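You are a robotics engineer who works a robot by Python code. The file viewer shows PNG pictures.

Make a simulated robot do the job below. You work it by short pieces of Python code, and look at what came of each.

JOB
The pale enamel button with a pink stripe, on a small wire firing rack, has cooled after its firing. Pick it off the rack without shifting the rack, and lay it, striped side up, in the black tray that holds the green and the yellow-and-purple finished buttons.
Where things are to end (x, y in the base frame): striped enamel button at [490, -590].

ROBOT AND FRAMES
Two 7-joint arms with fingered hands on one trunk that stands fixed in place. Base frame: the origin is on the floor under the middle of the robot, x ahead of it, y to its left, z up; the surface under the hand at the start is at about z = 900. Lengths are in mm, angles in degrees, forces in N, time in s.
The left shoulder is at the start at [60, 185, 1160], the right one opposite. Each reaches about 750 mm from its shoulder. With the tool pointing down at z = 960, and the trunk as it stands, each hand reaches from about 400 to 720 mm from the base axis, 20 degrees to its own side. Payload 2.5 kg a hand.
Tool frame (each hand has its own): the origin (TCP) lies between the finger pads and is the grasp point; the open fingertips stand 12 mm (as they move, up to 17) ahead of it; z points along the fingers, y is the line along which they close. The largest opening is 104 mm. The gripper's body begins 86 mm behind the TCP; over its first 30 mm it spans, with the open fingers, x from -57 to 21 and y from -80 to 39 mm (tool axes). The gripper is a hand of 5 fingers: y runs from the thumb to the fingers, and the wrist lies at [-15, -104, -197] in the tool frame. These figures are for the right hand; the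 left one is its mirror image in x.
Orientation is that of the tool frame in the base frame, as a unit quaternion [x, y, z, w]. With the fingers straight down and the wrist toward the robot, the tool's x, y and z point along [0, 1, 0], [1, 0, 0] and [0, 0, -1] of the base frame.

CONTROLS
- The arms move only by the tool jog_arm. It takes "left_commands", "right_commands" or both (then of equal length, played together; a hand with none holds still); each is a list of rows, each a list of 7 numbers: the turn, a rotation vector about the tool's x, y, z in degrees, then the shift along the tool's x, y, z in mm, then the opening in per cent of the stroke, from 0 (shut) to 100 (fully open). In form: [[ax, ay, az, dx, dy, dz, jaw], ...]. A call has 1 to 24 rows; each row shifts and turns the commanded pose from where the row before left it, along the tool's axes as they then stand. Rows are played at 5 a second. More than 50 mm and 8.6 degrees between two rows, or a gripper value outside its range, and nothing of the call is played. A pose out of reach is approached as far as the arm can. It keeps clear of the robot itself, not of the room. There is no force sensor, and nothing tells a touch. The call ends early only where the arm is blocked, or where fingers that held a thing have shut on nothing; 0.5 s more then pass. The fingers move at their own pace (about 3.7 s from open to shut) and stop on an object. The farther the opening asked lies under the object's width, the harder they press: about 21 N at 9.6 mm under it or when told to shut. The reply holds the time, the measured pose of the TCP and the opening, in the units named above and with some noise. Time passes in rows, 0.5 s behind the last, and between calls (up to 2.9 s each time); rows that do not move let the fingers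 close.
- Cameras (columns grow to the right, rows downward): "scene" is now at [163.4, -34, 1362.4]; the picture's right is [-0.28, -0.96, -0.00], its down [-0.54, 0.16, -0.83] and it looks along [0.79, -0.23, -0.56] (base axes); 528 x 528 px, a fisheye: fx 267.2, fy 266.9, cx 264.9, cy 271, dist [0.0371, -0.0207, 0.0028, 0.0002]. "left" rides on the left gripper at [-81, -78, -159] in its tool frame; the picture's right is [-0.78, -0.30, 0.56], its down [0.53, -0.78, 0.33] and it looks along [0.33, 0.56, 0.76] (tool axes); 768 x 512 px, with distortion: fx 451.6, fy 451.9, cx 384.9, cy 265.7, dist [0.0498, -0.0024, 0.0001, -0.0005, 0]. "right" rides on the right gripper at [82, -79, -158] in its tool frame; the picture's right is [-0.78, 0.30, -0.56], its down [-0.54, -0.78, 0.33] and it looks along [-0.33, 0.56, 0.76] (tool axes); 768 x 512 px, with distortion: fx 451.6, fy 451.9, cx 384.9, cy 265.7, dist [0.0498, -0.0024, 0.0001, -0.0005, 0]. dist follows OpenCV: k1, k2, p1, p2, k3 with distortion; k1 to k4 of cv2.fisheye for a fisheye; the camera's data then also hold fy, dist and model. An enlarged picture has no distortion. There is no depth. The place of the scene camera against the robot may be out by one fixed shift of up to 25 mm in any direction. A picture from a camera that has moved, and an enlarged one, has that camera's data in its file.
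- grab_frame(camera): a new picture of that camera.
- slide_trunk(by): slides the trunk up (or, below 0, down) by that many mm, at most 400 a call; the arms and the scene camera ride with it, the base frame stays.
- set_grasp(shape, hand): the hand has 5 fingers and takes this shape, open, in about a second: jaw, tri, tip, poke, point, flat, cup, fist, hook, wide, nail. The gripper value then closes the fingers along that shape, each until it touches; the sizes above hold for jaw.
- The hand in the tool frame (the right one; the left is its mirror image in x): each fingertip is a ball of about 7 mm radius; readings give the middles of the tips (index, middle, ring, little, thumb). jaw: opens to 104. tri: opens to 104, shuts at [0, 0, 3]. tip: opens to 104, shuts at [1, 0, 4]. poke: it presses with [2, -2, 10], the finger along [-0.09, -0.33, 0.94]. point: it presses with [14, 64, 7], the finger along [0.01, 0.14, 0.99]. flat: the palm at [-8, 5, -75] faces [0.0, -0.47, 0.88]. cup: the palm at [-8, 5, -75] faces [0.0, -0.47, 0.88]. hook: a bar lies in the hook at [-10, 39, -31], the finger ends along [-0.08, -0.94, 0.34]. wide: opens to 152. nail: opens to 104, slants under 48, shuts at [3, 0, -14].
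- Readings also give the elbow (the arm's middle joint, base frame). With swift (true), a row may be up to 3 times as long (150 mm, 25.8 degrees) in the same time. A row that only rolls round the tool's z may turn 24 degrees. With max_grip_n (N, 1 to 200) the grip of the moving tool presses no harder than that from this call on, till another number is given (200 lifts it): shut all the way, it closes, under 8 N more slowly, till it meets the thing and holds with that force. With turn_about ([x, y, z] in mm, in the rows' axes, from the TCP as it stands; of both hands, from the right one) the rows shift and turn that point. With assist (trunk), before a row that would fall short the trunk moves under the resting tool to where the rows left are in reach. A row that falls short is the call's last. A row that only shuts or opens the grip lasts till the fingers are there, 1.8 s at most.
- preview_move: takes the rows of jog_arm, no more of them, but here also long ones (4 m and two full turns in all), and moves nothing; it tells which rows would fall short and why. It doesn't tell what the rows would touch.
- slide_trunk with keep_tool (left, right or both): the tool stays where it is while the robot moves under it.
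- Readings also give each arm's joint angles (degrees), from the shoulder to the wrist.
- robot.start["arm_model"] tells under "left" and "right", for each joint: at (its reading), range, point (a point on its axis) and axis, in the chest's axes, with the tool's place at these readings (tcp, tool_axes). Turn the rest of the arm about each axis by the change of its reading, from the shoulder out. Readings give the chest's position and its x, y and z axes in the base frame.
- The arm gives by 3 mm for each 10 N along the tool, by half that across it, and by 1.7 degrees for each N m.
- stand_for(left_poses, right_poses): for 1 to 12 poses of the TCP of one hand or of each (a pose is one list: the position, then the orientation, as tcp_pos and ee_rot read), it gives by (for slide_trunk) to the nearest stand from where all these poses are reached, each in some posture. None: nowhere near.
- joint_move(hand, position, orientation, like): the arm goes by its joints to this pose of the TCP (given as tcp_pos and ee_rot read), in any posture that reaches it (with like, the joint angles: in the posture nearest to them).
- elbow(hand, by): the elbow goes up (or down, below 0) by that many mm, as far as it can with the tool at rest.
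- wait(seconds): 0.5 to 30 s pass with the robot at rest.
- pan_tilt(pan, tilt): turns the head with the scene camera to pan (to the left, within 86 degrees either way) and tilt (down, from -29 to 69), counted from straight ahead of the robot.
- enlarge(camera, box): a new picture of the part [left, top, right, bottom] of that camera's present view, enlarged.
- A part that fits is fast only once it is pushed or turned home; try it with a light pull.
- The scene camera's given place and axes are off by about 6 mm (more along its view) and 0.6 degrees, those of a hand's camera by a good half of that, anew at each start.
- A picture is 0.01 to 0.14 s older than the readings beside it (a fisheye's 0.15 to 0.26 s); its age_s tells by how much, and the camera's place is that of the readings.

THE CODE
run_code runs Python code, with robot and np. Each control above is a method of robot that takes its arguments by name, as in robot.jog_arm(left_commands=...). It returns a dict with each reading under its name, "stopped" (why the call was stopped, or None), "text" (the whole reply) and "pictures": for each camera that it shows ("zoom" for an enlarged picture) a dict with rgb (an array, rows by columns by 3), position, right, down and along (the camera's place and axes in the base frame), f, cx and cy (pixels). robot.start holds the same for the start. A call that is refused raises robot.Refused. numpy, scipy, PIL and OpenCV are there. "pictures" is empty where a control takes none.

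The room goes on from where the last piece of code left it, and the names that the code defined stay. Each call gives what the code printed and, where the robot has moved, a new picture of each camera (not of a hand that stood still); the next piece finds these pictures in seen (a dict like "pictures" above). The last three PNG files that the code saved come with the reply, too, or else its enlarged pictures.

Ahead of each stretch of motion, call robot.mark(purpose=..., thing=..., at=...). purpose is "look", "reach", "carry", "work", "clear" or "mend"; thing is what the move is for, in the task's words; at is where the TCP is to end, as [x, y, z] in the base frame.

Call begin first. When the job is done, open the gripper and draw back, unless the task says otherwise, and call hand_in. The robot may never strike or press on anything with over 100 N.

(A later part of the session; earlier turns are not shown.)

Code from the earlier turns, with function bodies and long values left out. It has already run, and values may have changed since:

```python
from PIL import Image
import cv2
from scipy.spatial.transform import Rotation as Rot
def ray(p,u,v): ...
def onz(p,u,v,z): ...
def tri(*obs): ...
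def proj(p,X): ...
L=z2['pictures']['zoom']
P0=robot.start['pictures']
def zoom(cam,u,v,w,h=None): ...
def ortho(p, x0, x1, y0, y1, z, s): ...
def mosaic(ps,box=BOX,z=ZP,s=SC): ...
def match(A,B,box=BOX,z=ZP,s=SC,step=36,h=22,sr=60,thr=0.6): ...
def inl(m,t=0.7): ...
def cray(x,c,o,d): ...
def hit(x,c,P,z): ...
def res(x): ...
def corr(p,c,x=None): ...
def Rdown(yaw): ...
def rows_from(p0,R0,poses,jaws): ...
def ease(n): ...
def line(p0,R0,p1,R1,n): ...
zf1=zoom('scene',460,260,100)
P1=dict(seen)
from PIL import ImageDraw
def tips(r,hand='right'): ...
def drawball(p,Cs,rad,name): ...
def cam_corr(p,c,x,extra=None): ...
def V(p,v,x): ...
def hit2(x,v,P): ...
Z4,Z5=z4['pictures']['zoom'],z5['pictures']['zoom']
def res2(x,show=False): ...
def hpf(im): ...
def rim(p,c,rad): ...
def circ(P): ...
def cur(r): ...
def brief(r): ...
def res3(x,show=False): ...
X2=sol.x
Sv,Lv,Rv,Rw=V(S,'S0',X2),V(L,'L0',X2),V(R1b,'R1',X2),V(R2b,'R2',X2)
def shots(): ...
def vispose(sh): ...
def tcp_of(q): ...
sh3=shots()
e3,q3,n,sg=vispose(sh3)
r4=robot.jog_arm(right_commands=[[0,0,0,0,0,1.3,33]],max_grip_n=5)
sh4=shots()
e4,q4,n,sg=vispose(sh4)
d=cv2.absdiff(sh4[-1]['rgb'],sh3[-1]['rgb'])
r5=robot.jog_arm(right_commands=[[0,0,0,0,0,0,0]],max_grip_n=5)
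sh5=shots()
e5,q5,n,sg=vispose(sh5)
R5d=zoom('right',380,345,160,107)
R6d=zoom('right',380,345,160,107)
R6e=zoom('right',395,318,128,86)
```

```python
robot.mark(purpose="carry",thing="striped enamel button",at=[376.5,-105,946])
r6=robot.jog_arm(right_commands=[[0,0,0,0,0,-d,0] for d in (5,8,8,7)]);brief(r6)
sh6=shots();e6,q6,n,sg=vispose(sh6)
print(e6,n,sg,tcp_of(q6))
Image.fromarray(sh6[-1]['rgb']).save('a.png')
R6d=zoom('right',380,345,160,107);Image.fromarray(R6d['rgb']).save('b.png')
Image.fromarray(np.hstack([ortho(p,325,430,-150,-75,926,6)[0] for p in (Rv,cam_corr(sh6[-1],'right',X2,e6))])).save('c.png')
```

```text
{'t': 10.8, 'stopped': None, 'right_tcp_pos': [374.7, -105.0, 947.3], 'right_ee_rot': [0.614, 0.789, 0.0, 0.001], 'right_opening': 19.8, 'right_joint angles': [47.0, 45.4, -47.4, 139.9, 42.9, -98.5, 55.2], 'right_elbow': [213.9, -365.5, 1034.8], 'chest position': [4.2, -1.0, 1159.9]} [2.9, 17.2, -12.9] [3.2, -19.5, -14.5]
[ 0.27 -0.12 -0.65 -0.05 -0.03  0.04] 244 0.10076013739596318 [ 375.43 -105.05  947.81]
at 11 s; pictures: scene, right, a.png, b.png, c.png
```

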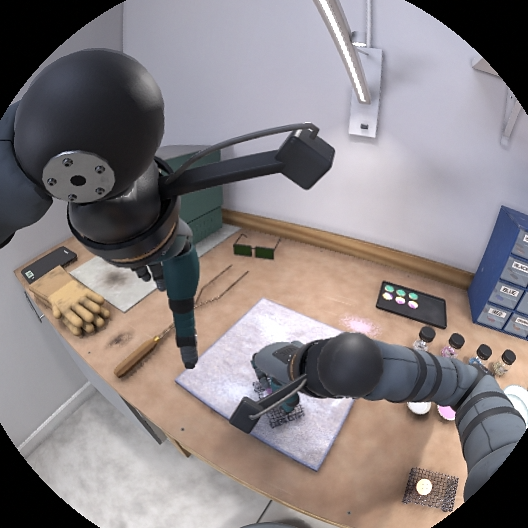

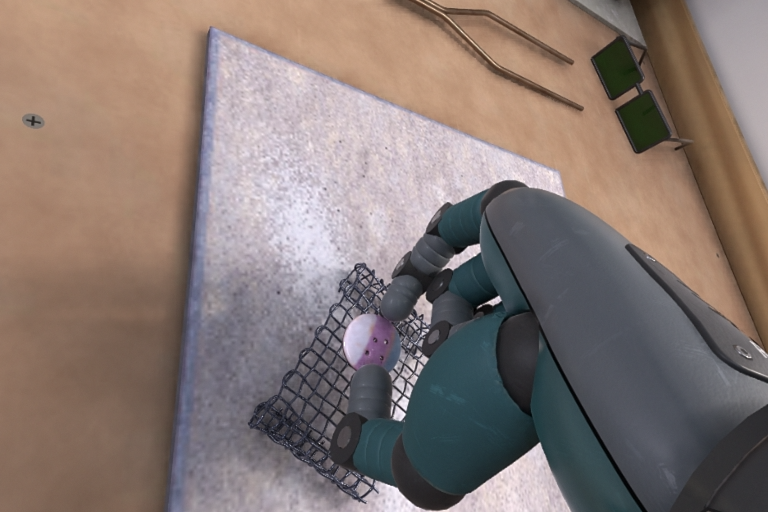

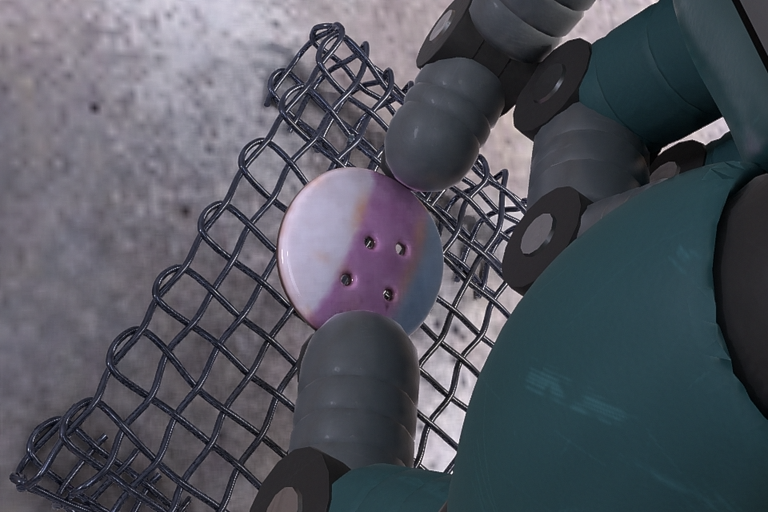

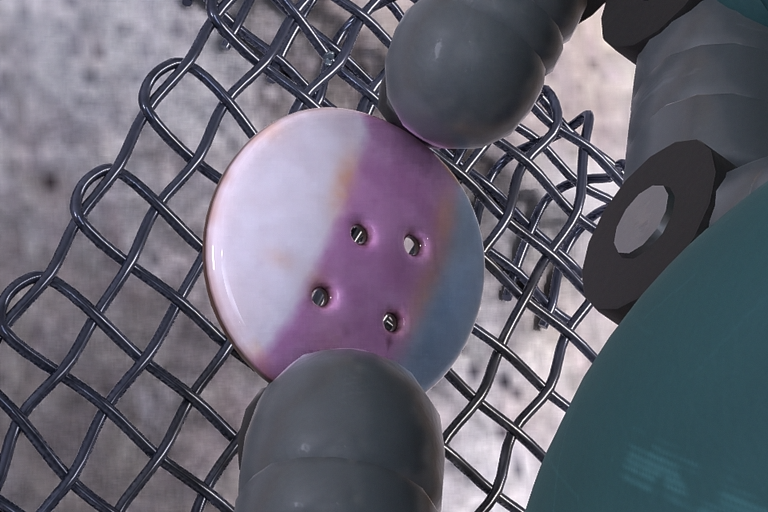

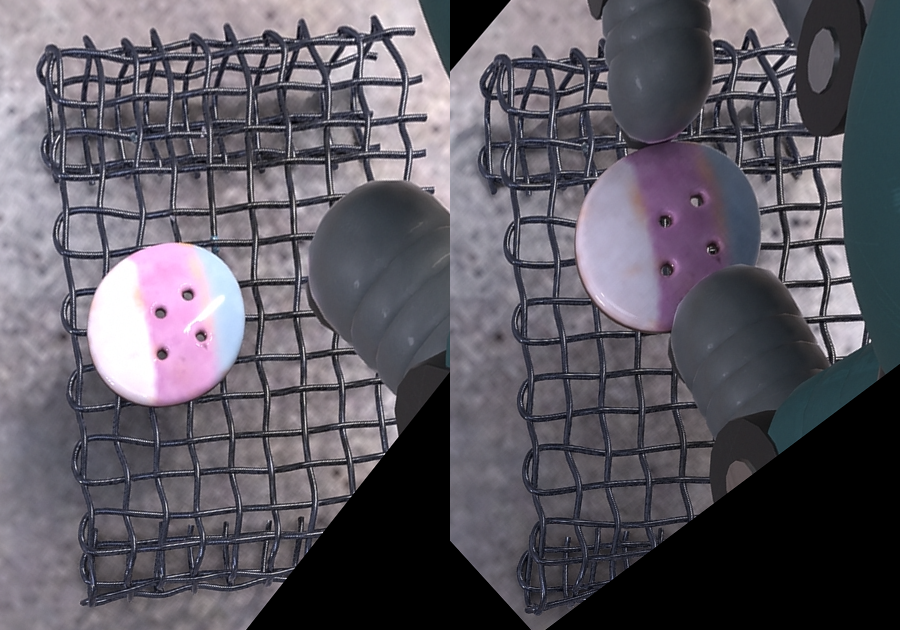

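```python
Z4c=V(Z4,'S0',X2);Z5c=V(Z5,'R0',X2);Sc1=cam_corr(P1['scene'],'scene',X2)
for z in (905,912):
    print('tray',z,[onz(Z4c,*q,z+4)[:2] for q in [(80,127),(47,240),(457,362),(437,222)]])
print('jar lid',tri((Z4c,341,376),(Z5c,137,475)))
for q in [(427,331),(457,339),(484,350),(509,355)]: print('lid',onz(V(P0['scene'],'S0',X2),*q,955))
print('cabinet foot',[onz(V(zf1,'S0',X2),*q,902) for q in [(248,377),(287,493)]])
f=onz(V(zf1,'S0',X2),287,493,902)
print([ (h,proj(Sc1,[f[0],f[1],h])[0]) for h in (950,1000,1050,1100)])
b=onz(V(zf1,'S0',X2),248,377,902)
print([ (h,proj(Sc1,[b[0],b[1],h])[0]) for h in (950,1000,1050,1100,1150)])
im,_=ortho(V(P0['scene'],'S0',X2),100,700,-900,-300,903,1.5)
im=Image.fromarray(im);d=ImageDraw.Draw(im);u,v=(-300+590)*1.5,(700-490)*1.5;d.ellipse([u-20,v-20,u+20,v+20],outline=(255,0,0));im.save('a.png')
# button in the tool frame
BT=cur(r5)[1].inv().apply(np.array([375.3,-102.3,927.8])-tcp_of(q5));print('button in tool',BT)
```

```text
tray 905 [array([ 634.92, -527.76]), array([ 546.52, -437.  ]), array([ 409.67, -581.4 ]), array([ 496.28, -670.21])]
tray 912 [array([ 627.35, -519.67]), array([ 540.38, -430.37]), array([ 405.74, -572.44]), array([ 490.96, -659.82])]
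jar lid (array([ 390.81, -461.28,  957.59]), [0.24, 0.24])
lid [ 394.84 -464.35  955.  ]
lid [ 343.99 -521.38  955.  ]
lid [ 286.1  -566.73  955.  ]
lid [ 238.12 -627.15  955.  ]
cabinet foot [array([ 502.94, -807.94,  902.  ]), array([ 389.4 , -692.17,  902.  ])]
[(950, array([480.78, 309.71])), (1000, array([488.81, 294.99])), (1050, array([496.87, 279.14])), (1100, array([504.85, 262.16]))]
[(950, array([473.34, 278.59])), (1000, array([479.34, 265.23])), (1050, array([485.28, 251.13])), (1100, array([491.08, 236.32])), (1150, array([496.67, 220.85]))]
button in tool [ 3.42 -0.56 -6.91]
at 11 s; pictures: a.png
```

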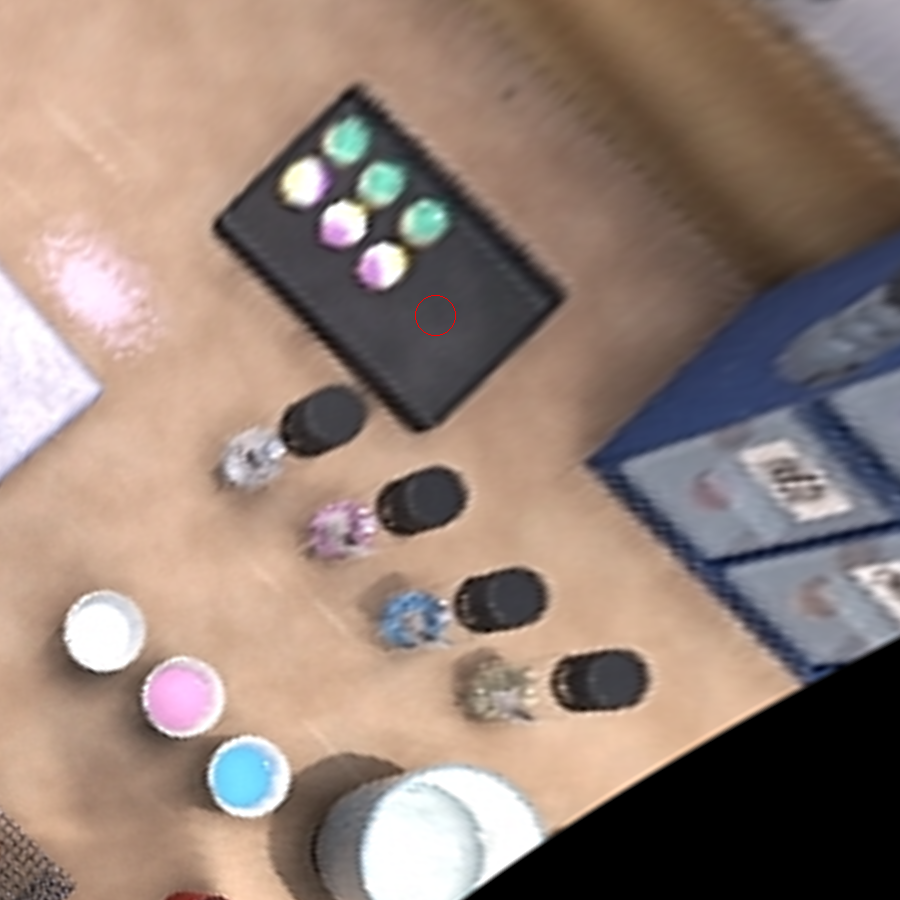

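```python
def bez(P,R0,R1,n):
    P=np.array(P,float);t=np.linspace(0,1,400)[:,None]
    C=(1-t)**3*P[0]+3*(1-t)**2*t*P[1]+3*(1-t)*t*t*P[2]+t**3*P[3]
    s=np.r_[0,np.cumsum(np.linalg.norm(np.diff(C,axis=0),axis=1))];s/=s[-1]
    rv=(R0.inv()*R1).as_rotvec()
    return [(np.array([np.interp(e,s,C[:,k]) for k in range(3)]),R0*Rot.from_rotvec(rv*e)) for e in ease(n)]
Rp=Rdown(-35)
over=np.array([490,-590,0.])-Rp.apply([BT[0],BT[1],0]);over[2]=930
p,R=cur(r6)
path=bez([p,[400,-200,1010],[490,-570,1030],over],R,Rp,18)
print(np.array([q for q,_ in path]).T)
rows=rows_from(p,R,path,[0]*18)
pv=robot.preview_move(right_commands=rows+[[0,0,0,0,0,35,0]]);print(pv['text'])
if pv['text'].startswith('every row'):
    robot.mark(purpose="carry",thing="striped enamel button",at=[float(v) for v in over])
    r7=robot.jog_arm(right_commands=rows);brief(r7)
    R7a=zoom('right',330,290,390,260)
    R7d=zoom('right',380,345,160,107)
```

```text
[[ 375.74  378.77  383.64  390.12  397.94  406.81  416.45  426.55  436.85  447.04  456.84  465.92  473.96  480.57  485.31  487.85  488.51  488.5 ]
 [-108.91 -120.49 -139.41 -164.98 -196.23 -232.06 -271.36 -313.   -355.87 -398.81 -440.66 -480.2  -516.11 -546.87 -570.65 -585.55 -591.8  -593.12]
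 [ 949.77  956.01  964.11  972.6   980.61  987.6   993.23  997.23  999.36  999.42  997.18  992.42  984.91  974.43  961.12  946.44  934.55  930.  ]]
every row is in reach
right fingertips at the last pose, as now bent (base frame): [[505.0, -600.0, 908.0], [482.0, -599.0, 952.0], [470.0, -610.0, 959.0], [463.0, -620.0, 964.0], [476.0, -580.0, 910.0]]
{'t': 15.5, 'stopped': None, 'right_tcp_pos': [489.7, -592.4, 928.7], 'right_ee_rot': [0.888, 0.46, -0.003, 0.0], 'right_opening': 19.8, 'right_joint angles': [50.6, 64.5, -27.1, 52.4, 53.0, -63.6, 12.6], 'right_elbow': [169.1, -423.4, 1091.0], 'chest position': [3.3, -2.1, 1160.4]} [2.9, 17.2, -12.9] [3.2, -19.5, -14.5]
at 16 s; pictures: scene, right, 083_zoom.png, 084_zoom.png
```

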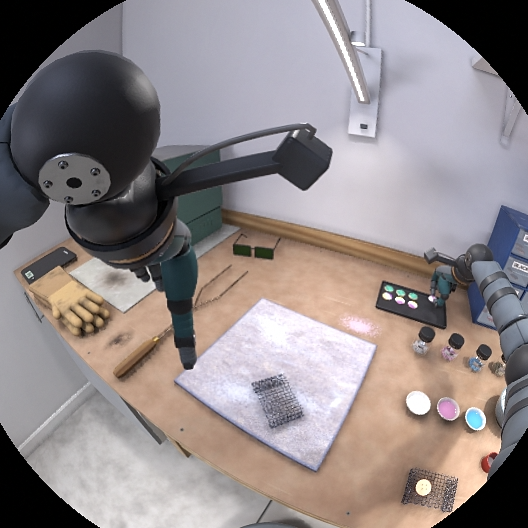

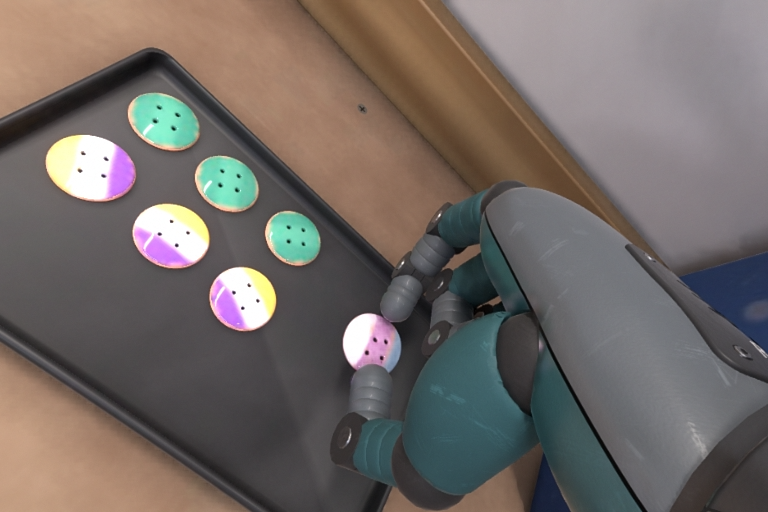

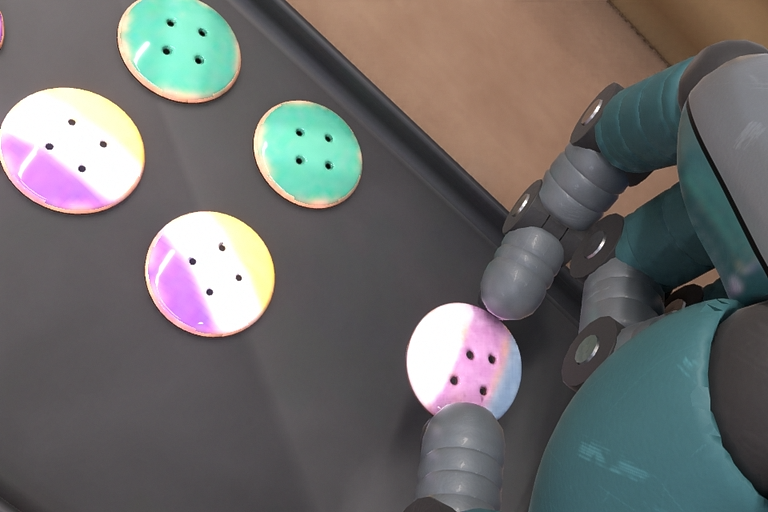

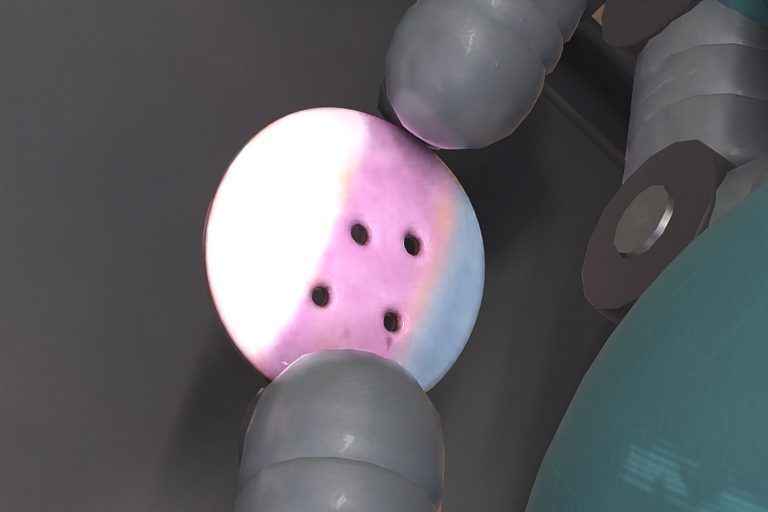

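```python
P7=dict(seen)
S7=zoom('scene',420,295,66)
C7a=cam_corr(R7a,'right',X2);C7=cam_corr(P7['right'],'right',X2)
obs=[('y1',(107,196),(324,111),C7,(91,168)),('y2',(172,217),(353,197),C7a,(72,150)),('y3',(243,239),(383,286),C7a,(210,273)),('g3',(244,200),(451,259),C7a,(308,154)),('screw',(215,108),(587,168),C7,(362,108))]
for n,a,b,c,uv in obs:
    print(n,tri((Z4c,*a),(c,*uv)),tri((Z5c,*b),(c,*uv)),tri((Z4c,*a),(Z5c,*b),(c,*uv)))
print(S7['position'],S7['f'],tcp_of(C7))
```

```text
y1 (array([ 574.14, -500.4 ,  906.23]), [1.0, 1.0]) (array([ 577.86, -500.96,  899.67]), [0.97, 0.97]) (array([ 573.73, -499.81,  905.8 ]), [0.94, 1.52, 1.54])
y2 (array([ 548.12, -525.99,  904.93]), [1.14, 1.14]) (array([ 551.93, -527.78,  896.83]), [0.78, 0.78]) (array([ 547.7 , -525.56,  904.45]), [1.07, 1.43, 1.61])
y3 (array([ 520.48, -551.46,  904.96]), [1.52, 1.52]) (array([ 523.72, -553.93,  896.73]), [0.41, 0.41]) (array([ 520.11, -551.05,  904.55]), [1.56, 1.27, 1.75])
g3 (array([ 547.85, -577.64,  906.47]), [1.47, 1.47]) (array([ 554.14, -583.16,  894.39]), [0.14, 0.14]) (array([ 547.26, -576.86,  906.53]), [1.45, 1.24, 1.75])
screw (array([ 632.33, -634.74,  906.29]), [0.83, 0.83]) (array([ 602.21, -607.  ,  940.19]), [1.12, 1.12]) (array([ 630.65, -633.25,  907.27]), [0.35, 1.07, 1.41])
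[ 164.5  -34.5 1362.6] 1466.8 [ 489.84 -592.87  930.14]
at 16 s; pictures: 086_zoom.png
```

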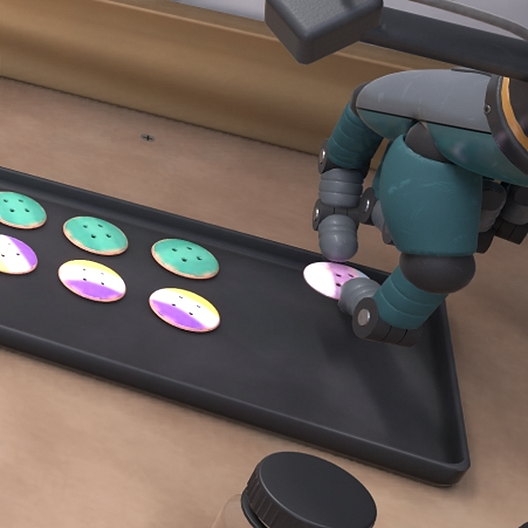

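```python
S7c=cam_corr(S7,'scene',X2);C7d=cam_corr(R7d,'right',X2)
# held button's hole 1/2 distance from the hand camera, as measured at the grasp
dist=[np.linalg.norm(np.array(h)-q5['position']) for h in ([379.18,-105.81,929.47],[375.82,-101.25,930.0])]
H=[ray(C7d,*uv)[0]+ray(C7d,*uv)[1]*d for uv,d in zip([(412,244),(359,234)],dist)]
print(H,proj(S7c,H))
Image.fromarray(S7['rgb'][220:350,130:400]).resize((1080,520),Image.BICUBIC).save('a.png')
off=proj(S7c,H).mean(0)-np.array([[341,274.5],[334,277]]).mean(0);print(off)
for n,a,b in [('y2',(92,280),(72,150)),('y3',(184.5,310),(210,273)),('g3',(185,258),(308,154)),('g2',(95.5,234),(179,48))]:
    print(n,tri((S7c,*(np.array(a)+off)),(C7a,*b)),tri((S7c,*a),(C7a,*b)))
```

```text
[array([ 491.63, -594.44,  938.36]), array([ 492.97, -588.93,  938.92])] [[345.89 273.76]
 [333.46 273.1 ]]
[ 2.17 -2.32]
y2 (array([ 547.42, -525.52,  906.89]), [1.03, 1.03]) (array([ 548.36, -526.02,  904.6 ]), [1.04, 1.04])
y3 (array([ 520.28, -551.06,  905.97]), [1.44, 1.44]) (array([ 521.02, -551.79,  903.66]), [1.28, 1.28])
g3 (array([ 547.57, -576.86,  907.77]), [1.18, 1.18]) (array([ 548.86, -578.23,  904.92]), [1.06, 1.06])
g2 (array([ 572.25, -548.89,  908.72]), [0.66, 0.66]) (array([ 573.65, -549.84,  906.06]), [0.73, 0.73])
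at 16 s; pictures: a.png
```

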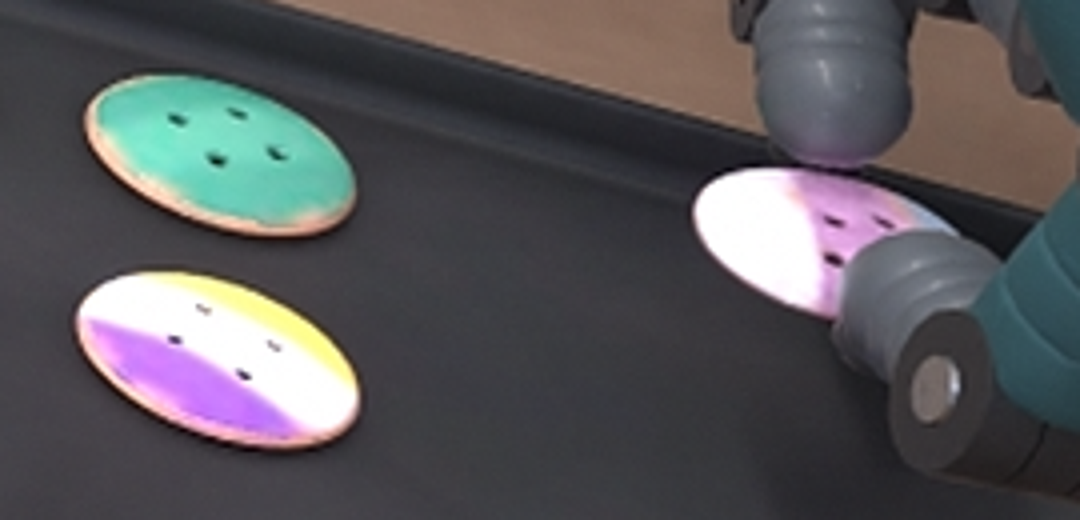

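```python
cv=lambda u,v:np.array([130+(u+.5)/4-.5,220+(v+.5)/4-.5])
off=proj(S7c,H).mean(0)-(cv(883,221)+cv(835,221))/2;print(off)
HO=[((177,120),(299,132)),((238,113),(327,137)),((217,160),(299,160)),((277,153),(328,165)),((203,309),(222,246)),((175,340),(192,261)),((274,346),(238,278)),((244,375),(209,292))]
HX=[]
for a,b in HO:
    t=tri((S7c,*(cv(*a)+off)),(C7a,*b));print(t);HX.append(t[0])
er=[(S7c,rim(S7,(184.5,310),28)),]
def blob(p,c):
    g=p['rgb'].max(2);n,l=cv2.connectedComponents((g>140).astype(np.uint8));m=(l==l[c[1],c[0]]).astype(np.uint8)
    return max(cv2.findContours(m,cv2.RETR_EXTERNAL,cv2.CHAIN_APPROX_NONE)[0],key=len)[:,0].astype(float)
for a,b in (((170,305),(180,280)),((165,255),(280,150))):
    ea,eb=blob(S7,a)+off,blob(R7a,b)
    for z in (902,904,906,908): print(z,circ(np.array([onz(S7c,*q,z) for q in ea]))[0],circ(np.array([onz(C7a,*q,z) for q in eb]))[0])
```

```text
[-4.7  -1.45]
(array([ 555.05, -575.96,  905.7 ]), [0.05, 0.05])
(array([ 553.55, -582.75,  906.51]), [0.2, 0.2])
(array([ 547.78, -574.77,  905.82]), [0.07, 0.07])
(array([ 546.45, -581.81,  906.33]), [0.08, 0.08])
(array([ 527.45, -553.83,  905.49]), [0.06, 0.06])
(array([ 524.39, -547.14,  905.22]), [0.14, 0.14])
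(array([ 520.  , -556.32,  905.83]), [0.1, 0.1])
(array([ 517.39, -549.84,  905.45]), [0.15, 0.15])
902 [ 523.24 -553.44   14.18] [ 522.72 -552.17   14.04]
904 [ 521.63 -551.05   14.11] [ 522.19 -551.46   13.89]
906 [ 520.01 -548.66   14.05] [ 521.66 -550.74   13.74]
908 [ 518.4  -546.27   13.98] [ 521.13 -550.03   13.59]
902 [ 551.9  -580.67   14.  ] [ 551.33 -579.57   13.98]
904 [ 550.16 -578.16   13.94] [ 550.5  -578.56   13.83]
906 [ 548.41 -575.65   13.88] [ 549.66 -577.55   13.68]
908 [ 546.67 -573.14   13.81] [ 548.83 -576.55   13.53]
at 16 s; pictures: none, as the robot has not moved
```

```python
p,R=cur(r7)
tgt=p+[-1,-0.2,-33.5]
robot.mark(purpose="carry",thing="striped enamel button",at=[float(v) for v in tgt])
rows=rows_from(p,R,[(p+(tgt-p)*s,R) for s in (0.18,0.45,0.7,0.86,0.95,1.0)],[0]*6)
r8=robot.jog_arm(right_commands=rows);brief(r8)
R8a=zoom('right',330,290,390,260)
R8d=zoom('right',380,345,160,107)
S8=zoom('scene',420,295,66)
print(R8a['position']-R7a['position'])
```

```text
{'t': 17.1, 'stopped': None, 'right_tcp_pos': [489.2, -593.1, 897.7], 'right_ee_rot': [0.888, 0.46, -0.002, 0.001], 'right_opening': 19.9, 'right_joint angles': [46.4, 63.2, -26.6, 50.7, 53.5, -58.7, 12.7], 'right_elbow': [167.6, -423.1, 1082.2], 'chest position': [2.9, -1.9, 1160.5]} [2.9, 17.2, -12.9] [3.2, -19.5, -14.5]
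[ -0.8   1.6 -32.2]
at 17 s; pictures: scene, right, 088_zoom.png, 089_zoom.png, 090_zoom.png
```

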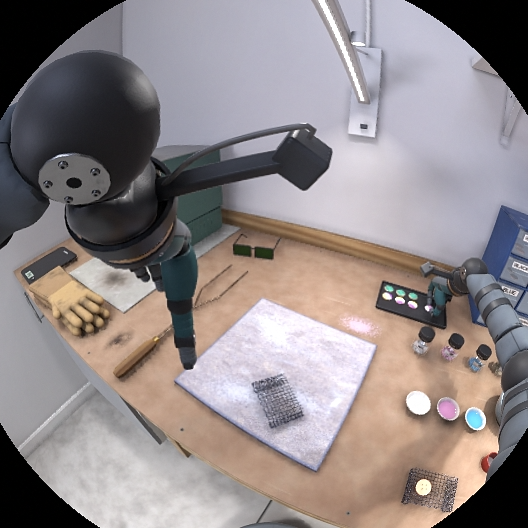

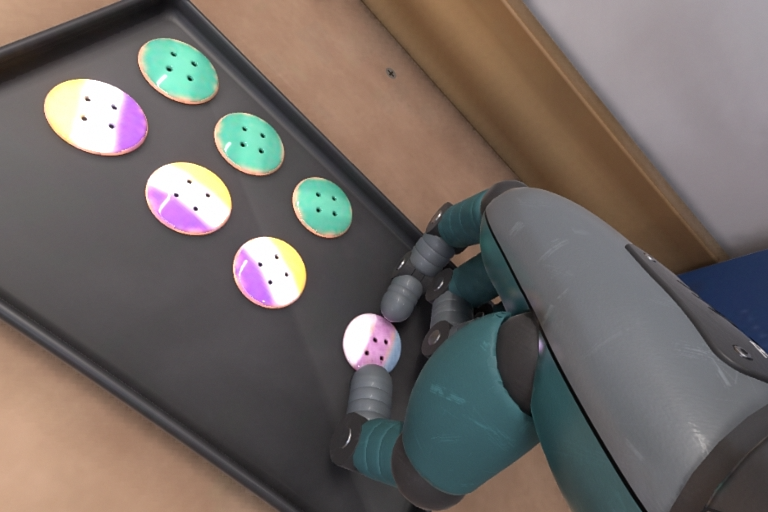

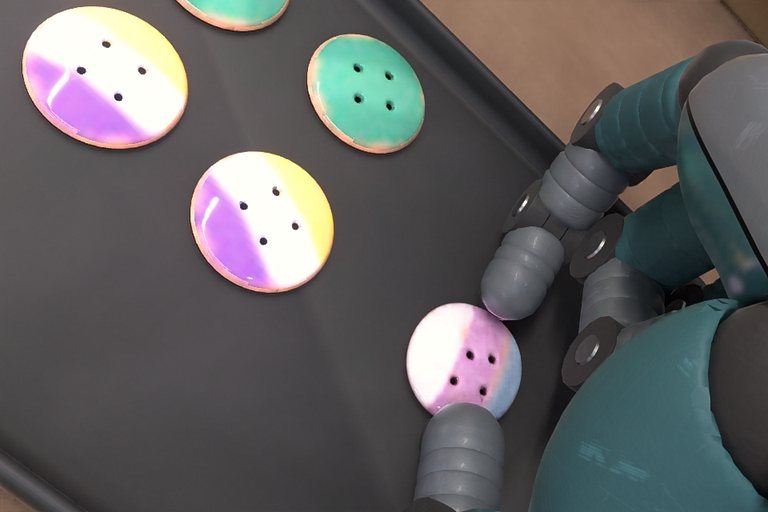

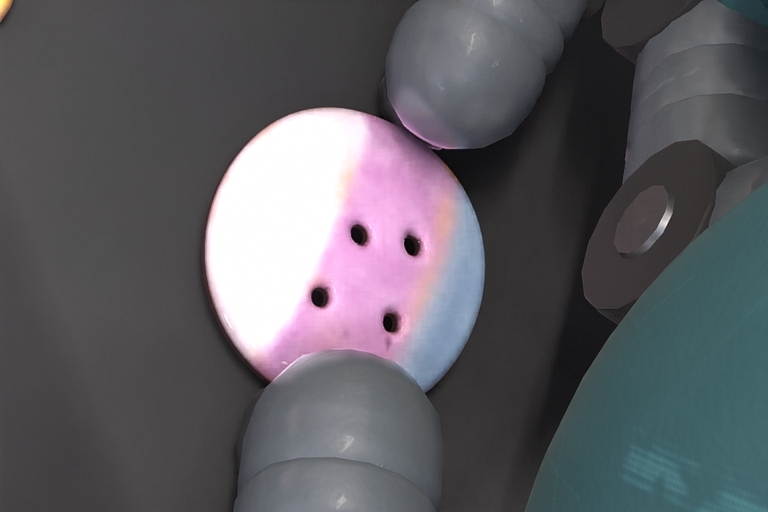

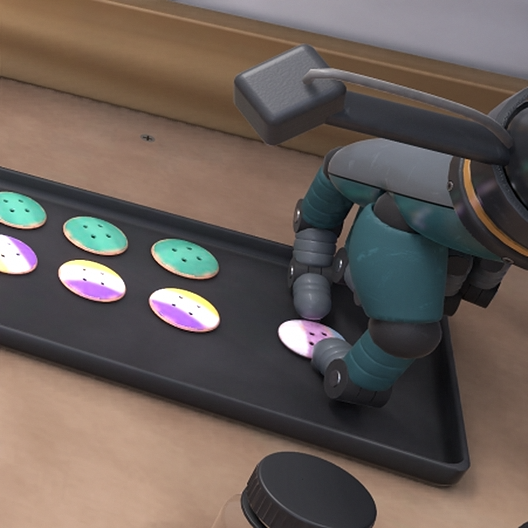

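```python
S8c,C8a=cam_corr(S8,'scene',X2),cam_corr(R8a,'right',X2)
a=tri((S8c,*(np.array([313,333.5])+off)),(C8a,470,355));b=tri((S8c,*(cv(274,346)+off)),(C8a,295,226))
print(a,b)
if abs(a[0][2]-b[0][2])<2:
    p,R=cur(r8)
    end=p+[-35,45,130]
    robot.mark(purpose="clear",thing="striped enamel button",at=[float(v) for v in end])
    r9=robot.jog_arm(right_commands=[[0,0,0,0,0,0,34]]);brief(r9)
    if r9['right_opening']>30:
        path=bez([p,p+[0,0,60],p+[-5,8,100],end],R,R,9)
        r10=robot.jog_arm(right_commands=rows_from(p,R,path,[34]*9));brief(r10)
        F1=zoom('scene',415,303,80)
        F2=robot.enlarge(camera="scene",box=[235,360,319,444])['pictures']['zoom']
        F3=robot.enlarge(camera="left",box=[590,260,768,438])['pictures']['zoom']
```

```text
(array([ 492.  , -589.36,  906.18]), [1.21, 1.21]) (array([ 519.94, -554.85,  906.85]), [0.86, 0.86])
{'t': 18.6, 'stopped': None, 'right_tcp_pos': [487.7, -593.1, 895.7], 'right_ee_rot': [0.888, 0.46, -0.002, 0.001], 'right_opening': 39.7, 'right_joint angles': [46.3, 63.2, -26.6, 50.7, 53.5, -58.6, 12.7], 'right_elbow': [167.6, -423.1, 1082.2], 'chest position': [3.0, -1.9, 1160.4]} [2.2, 25.7, -15.7] [2.5, -25.5, -14.4]
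{'t': 19.6, 'stopped': 'stopped in row 3 (right hand): the held thing left the tool; the commanded pose is now the measured one', 'right_tcp_pos': [485.6, -591.9, 931.2], 'right_ee_rot': [0.888, 0.46, -0.002, 0.001], 'right_opening': 35.8, 'right_joint angles': [49.1, 65.2, -26.1, 54.0, 53.1, -63.8, 13.4], 'right_elbow': [163.6, -430.3, 1094.1], 'chest position': [2.9, -2.0, 1160.4]} [1.9, 24.9, -14.0] [1.1, -26.4, -14.8]
at 20 s; pictures: scene, right, 094_zoom.png, 095_zoom.png, 096_zoom.png
```

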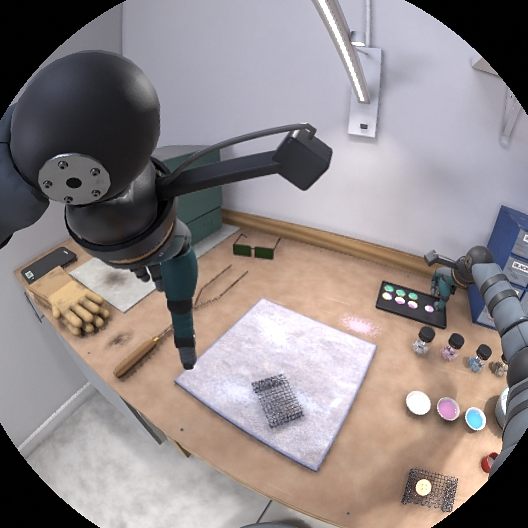

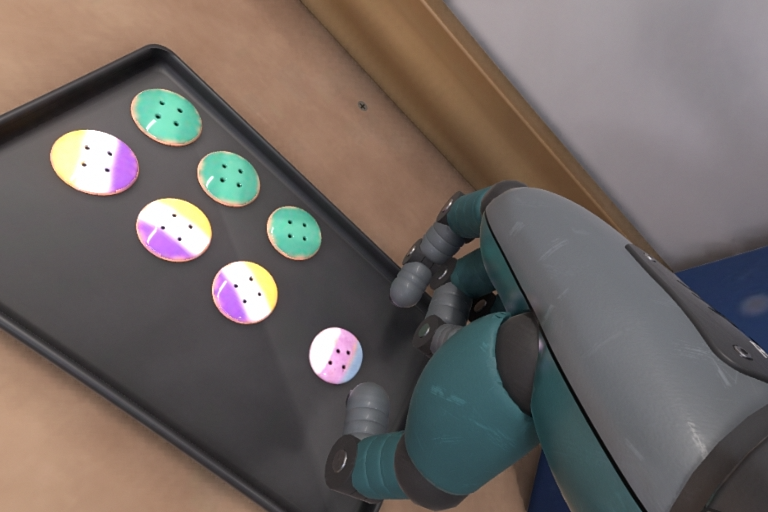

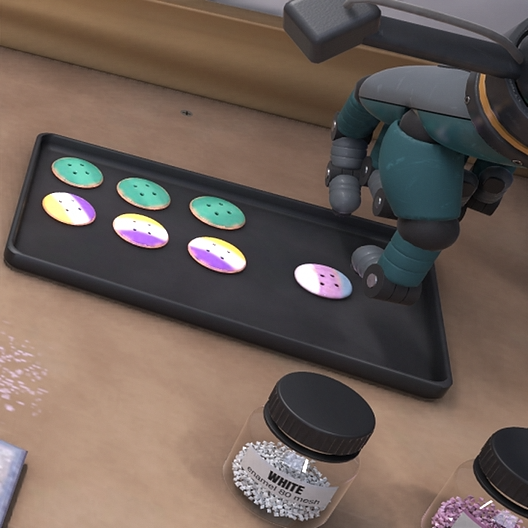

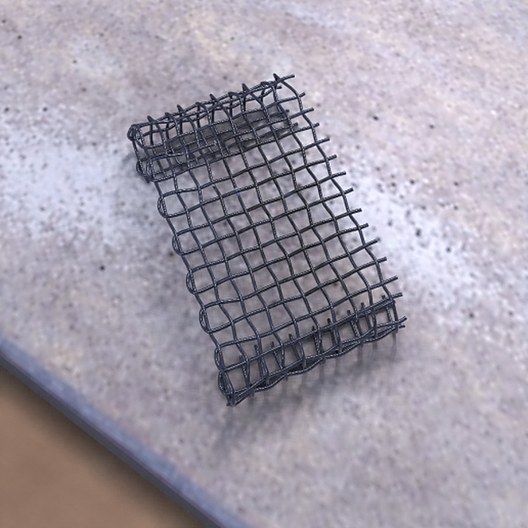

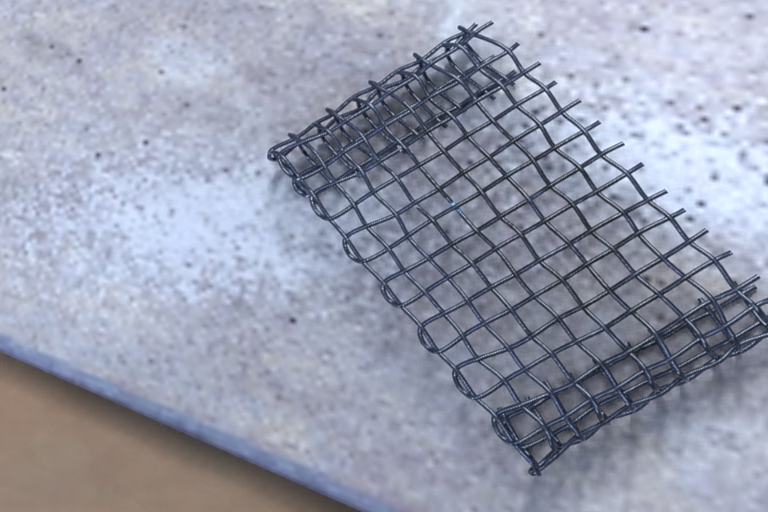

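```python
print('button',onz(cam_corr(seen['right'],'right',X2),336,356,904))
p,R=cur(r10)
robot.mark(purpose="clear",thing="striped enamel button",at=[float(v) for v in end])
r11=robot.jog_arm(right_commands=rows_from(p,R,bez([p,p+[0,0,35],p+[-8,10,70],end],R,R,7),[60]*7));brief(r11)
F1=robot.enlarge(camera="scene",box=[366,262,454,350])['pictures']['zoom']
Lc2=V(L,'L0',X2)
drift=onz(Lc2,292,320.5,909)-onz(Lc2,292,322,909)
print('rack shift',[onz(Lc2,*b,926)-onz(Lc2,*a,926)-drift for a,b in (((487,20),(493,23)),((266,152),(271,155)),((529,469),(536,474)))])
```

```text
button [ 491.57 -590.11  904.  ]
{'t': 21.5, 'stopped': None, 'right_tcp_pos': [454.7, -549.1, 1027.4], 'right_ee_rot': [0.888, 0.46, -0.002, 0.001], 'right_opening': 62.1, 'right_joint angles': [49.8, 75.4, -22.5, 76.5, 56.6, -81.0, 24.4], 'right_elbow': [131.7, -444.7, 1123.0], 'chest position': [3.0, -2.1, 1160.4]} [-0.1, 37.6, -3.0] [0.5, -39.0, -4.0]
rack shift [array([-1.72, -0.38,  0.  ]), array([-1.66, -0.39,  0.  ]), array([-1.77, -0.38,  0.  ])]
at 21 s; pictures: scene, right, 099_zoom.png
```

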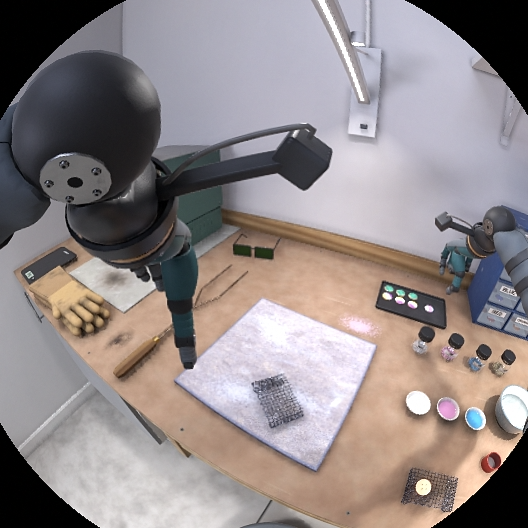

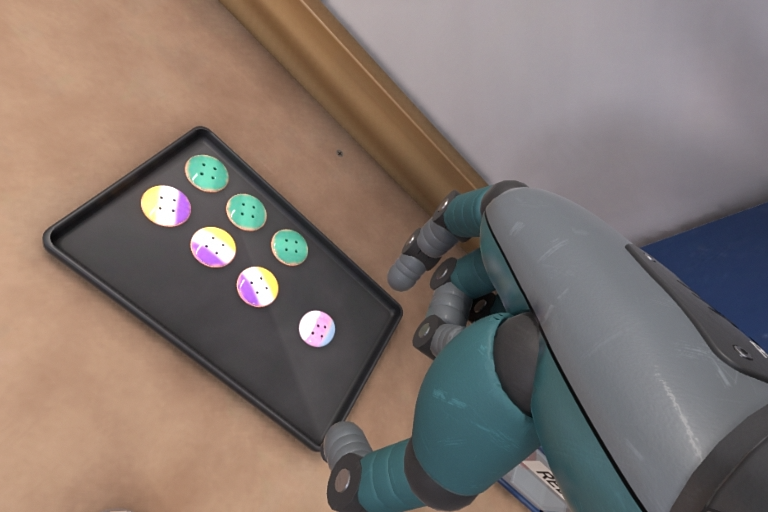

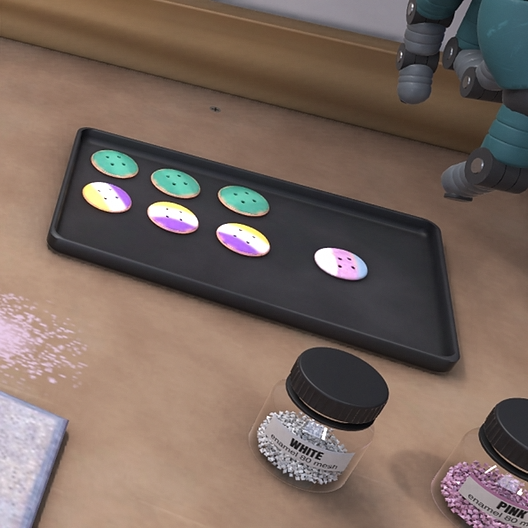

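Request:
hand_in()

```text
Handed in.
```

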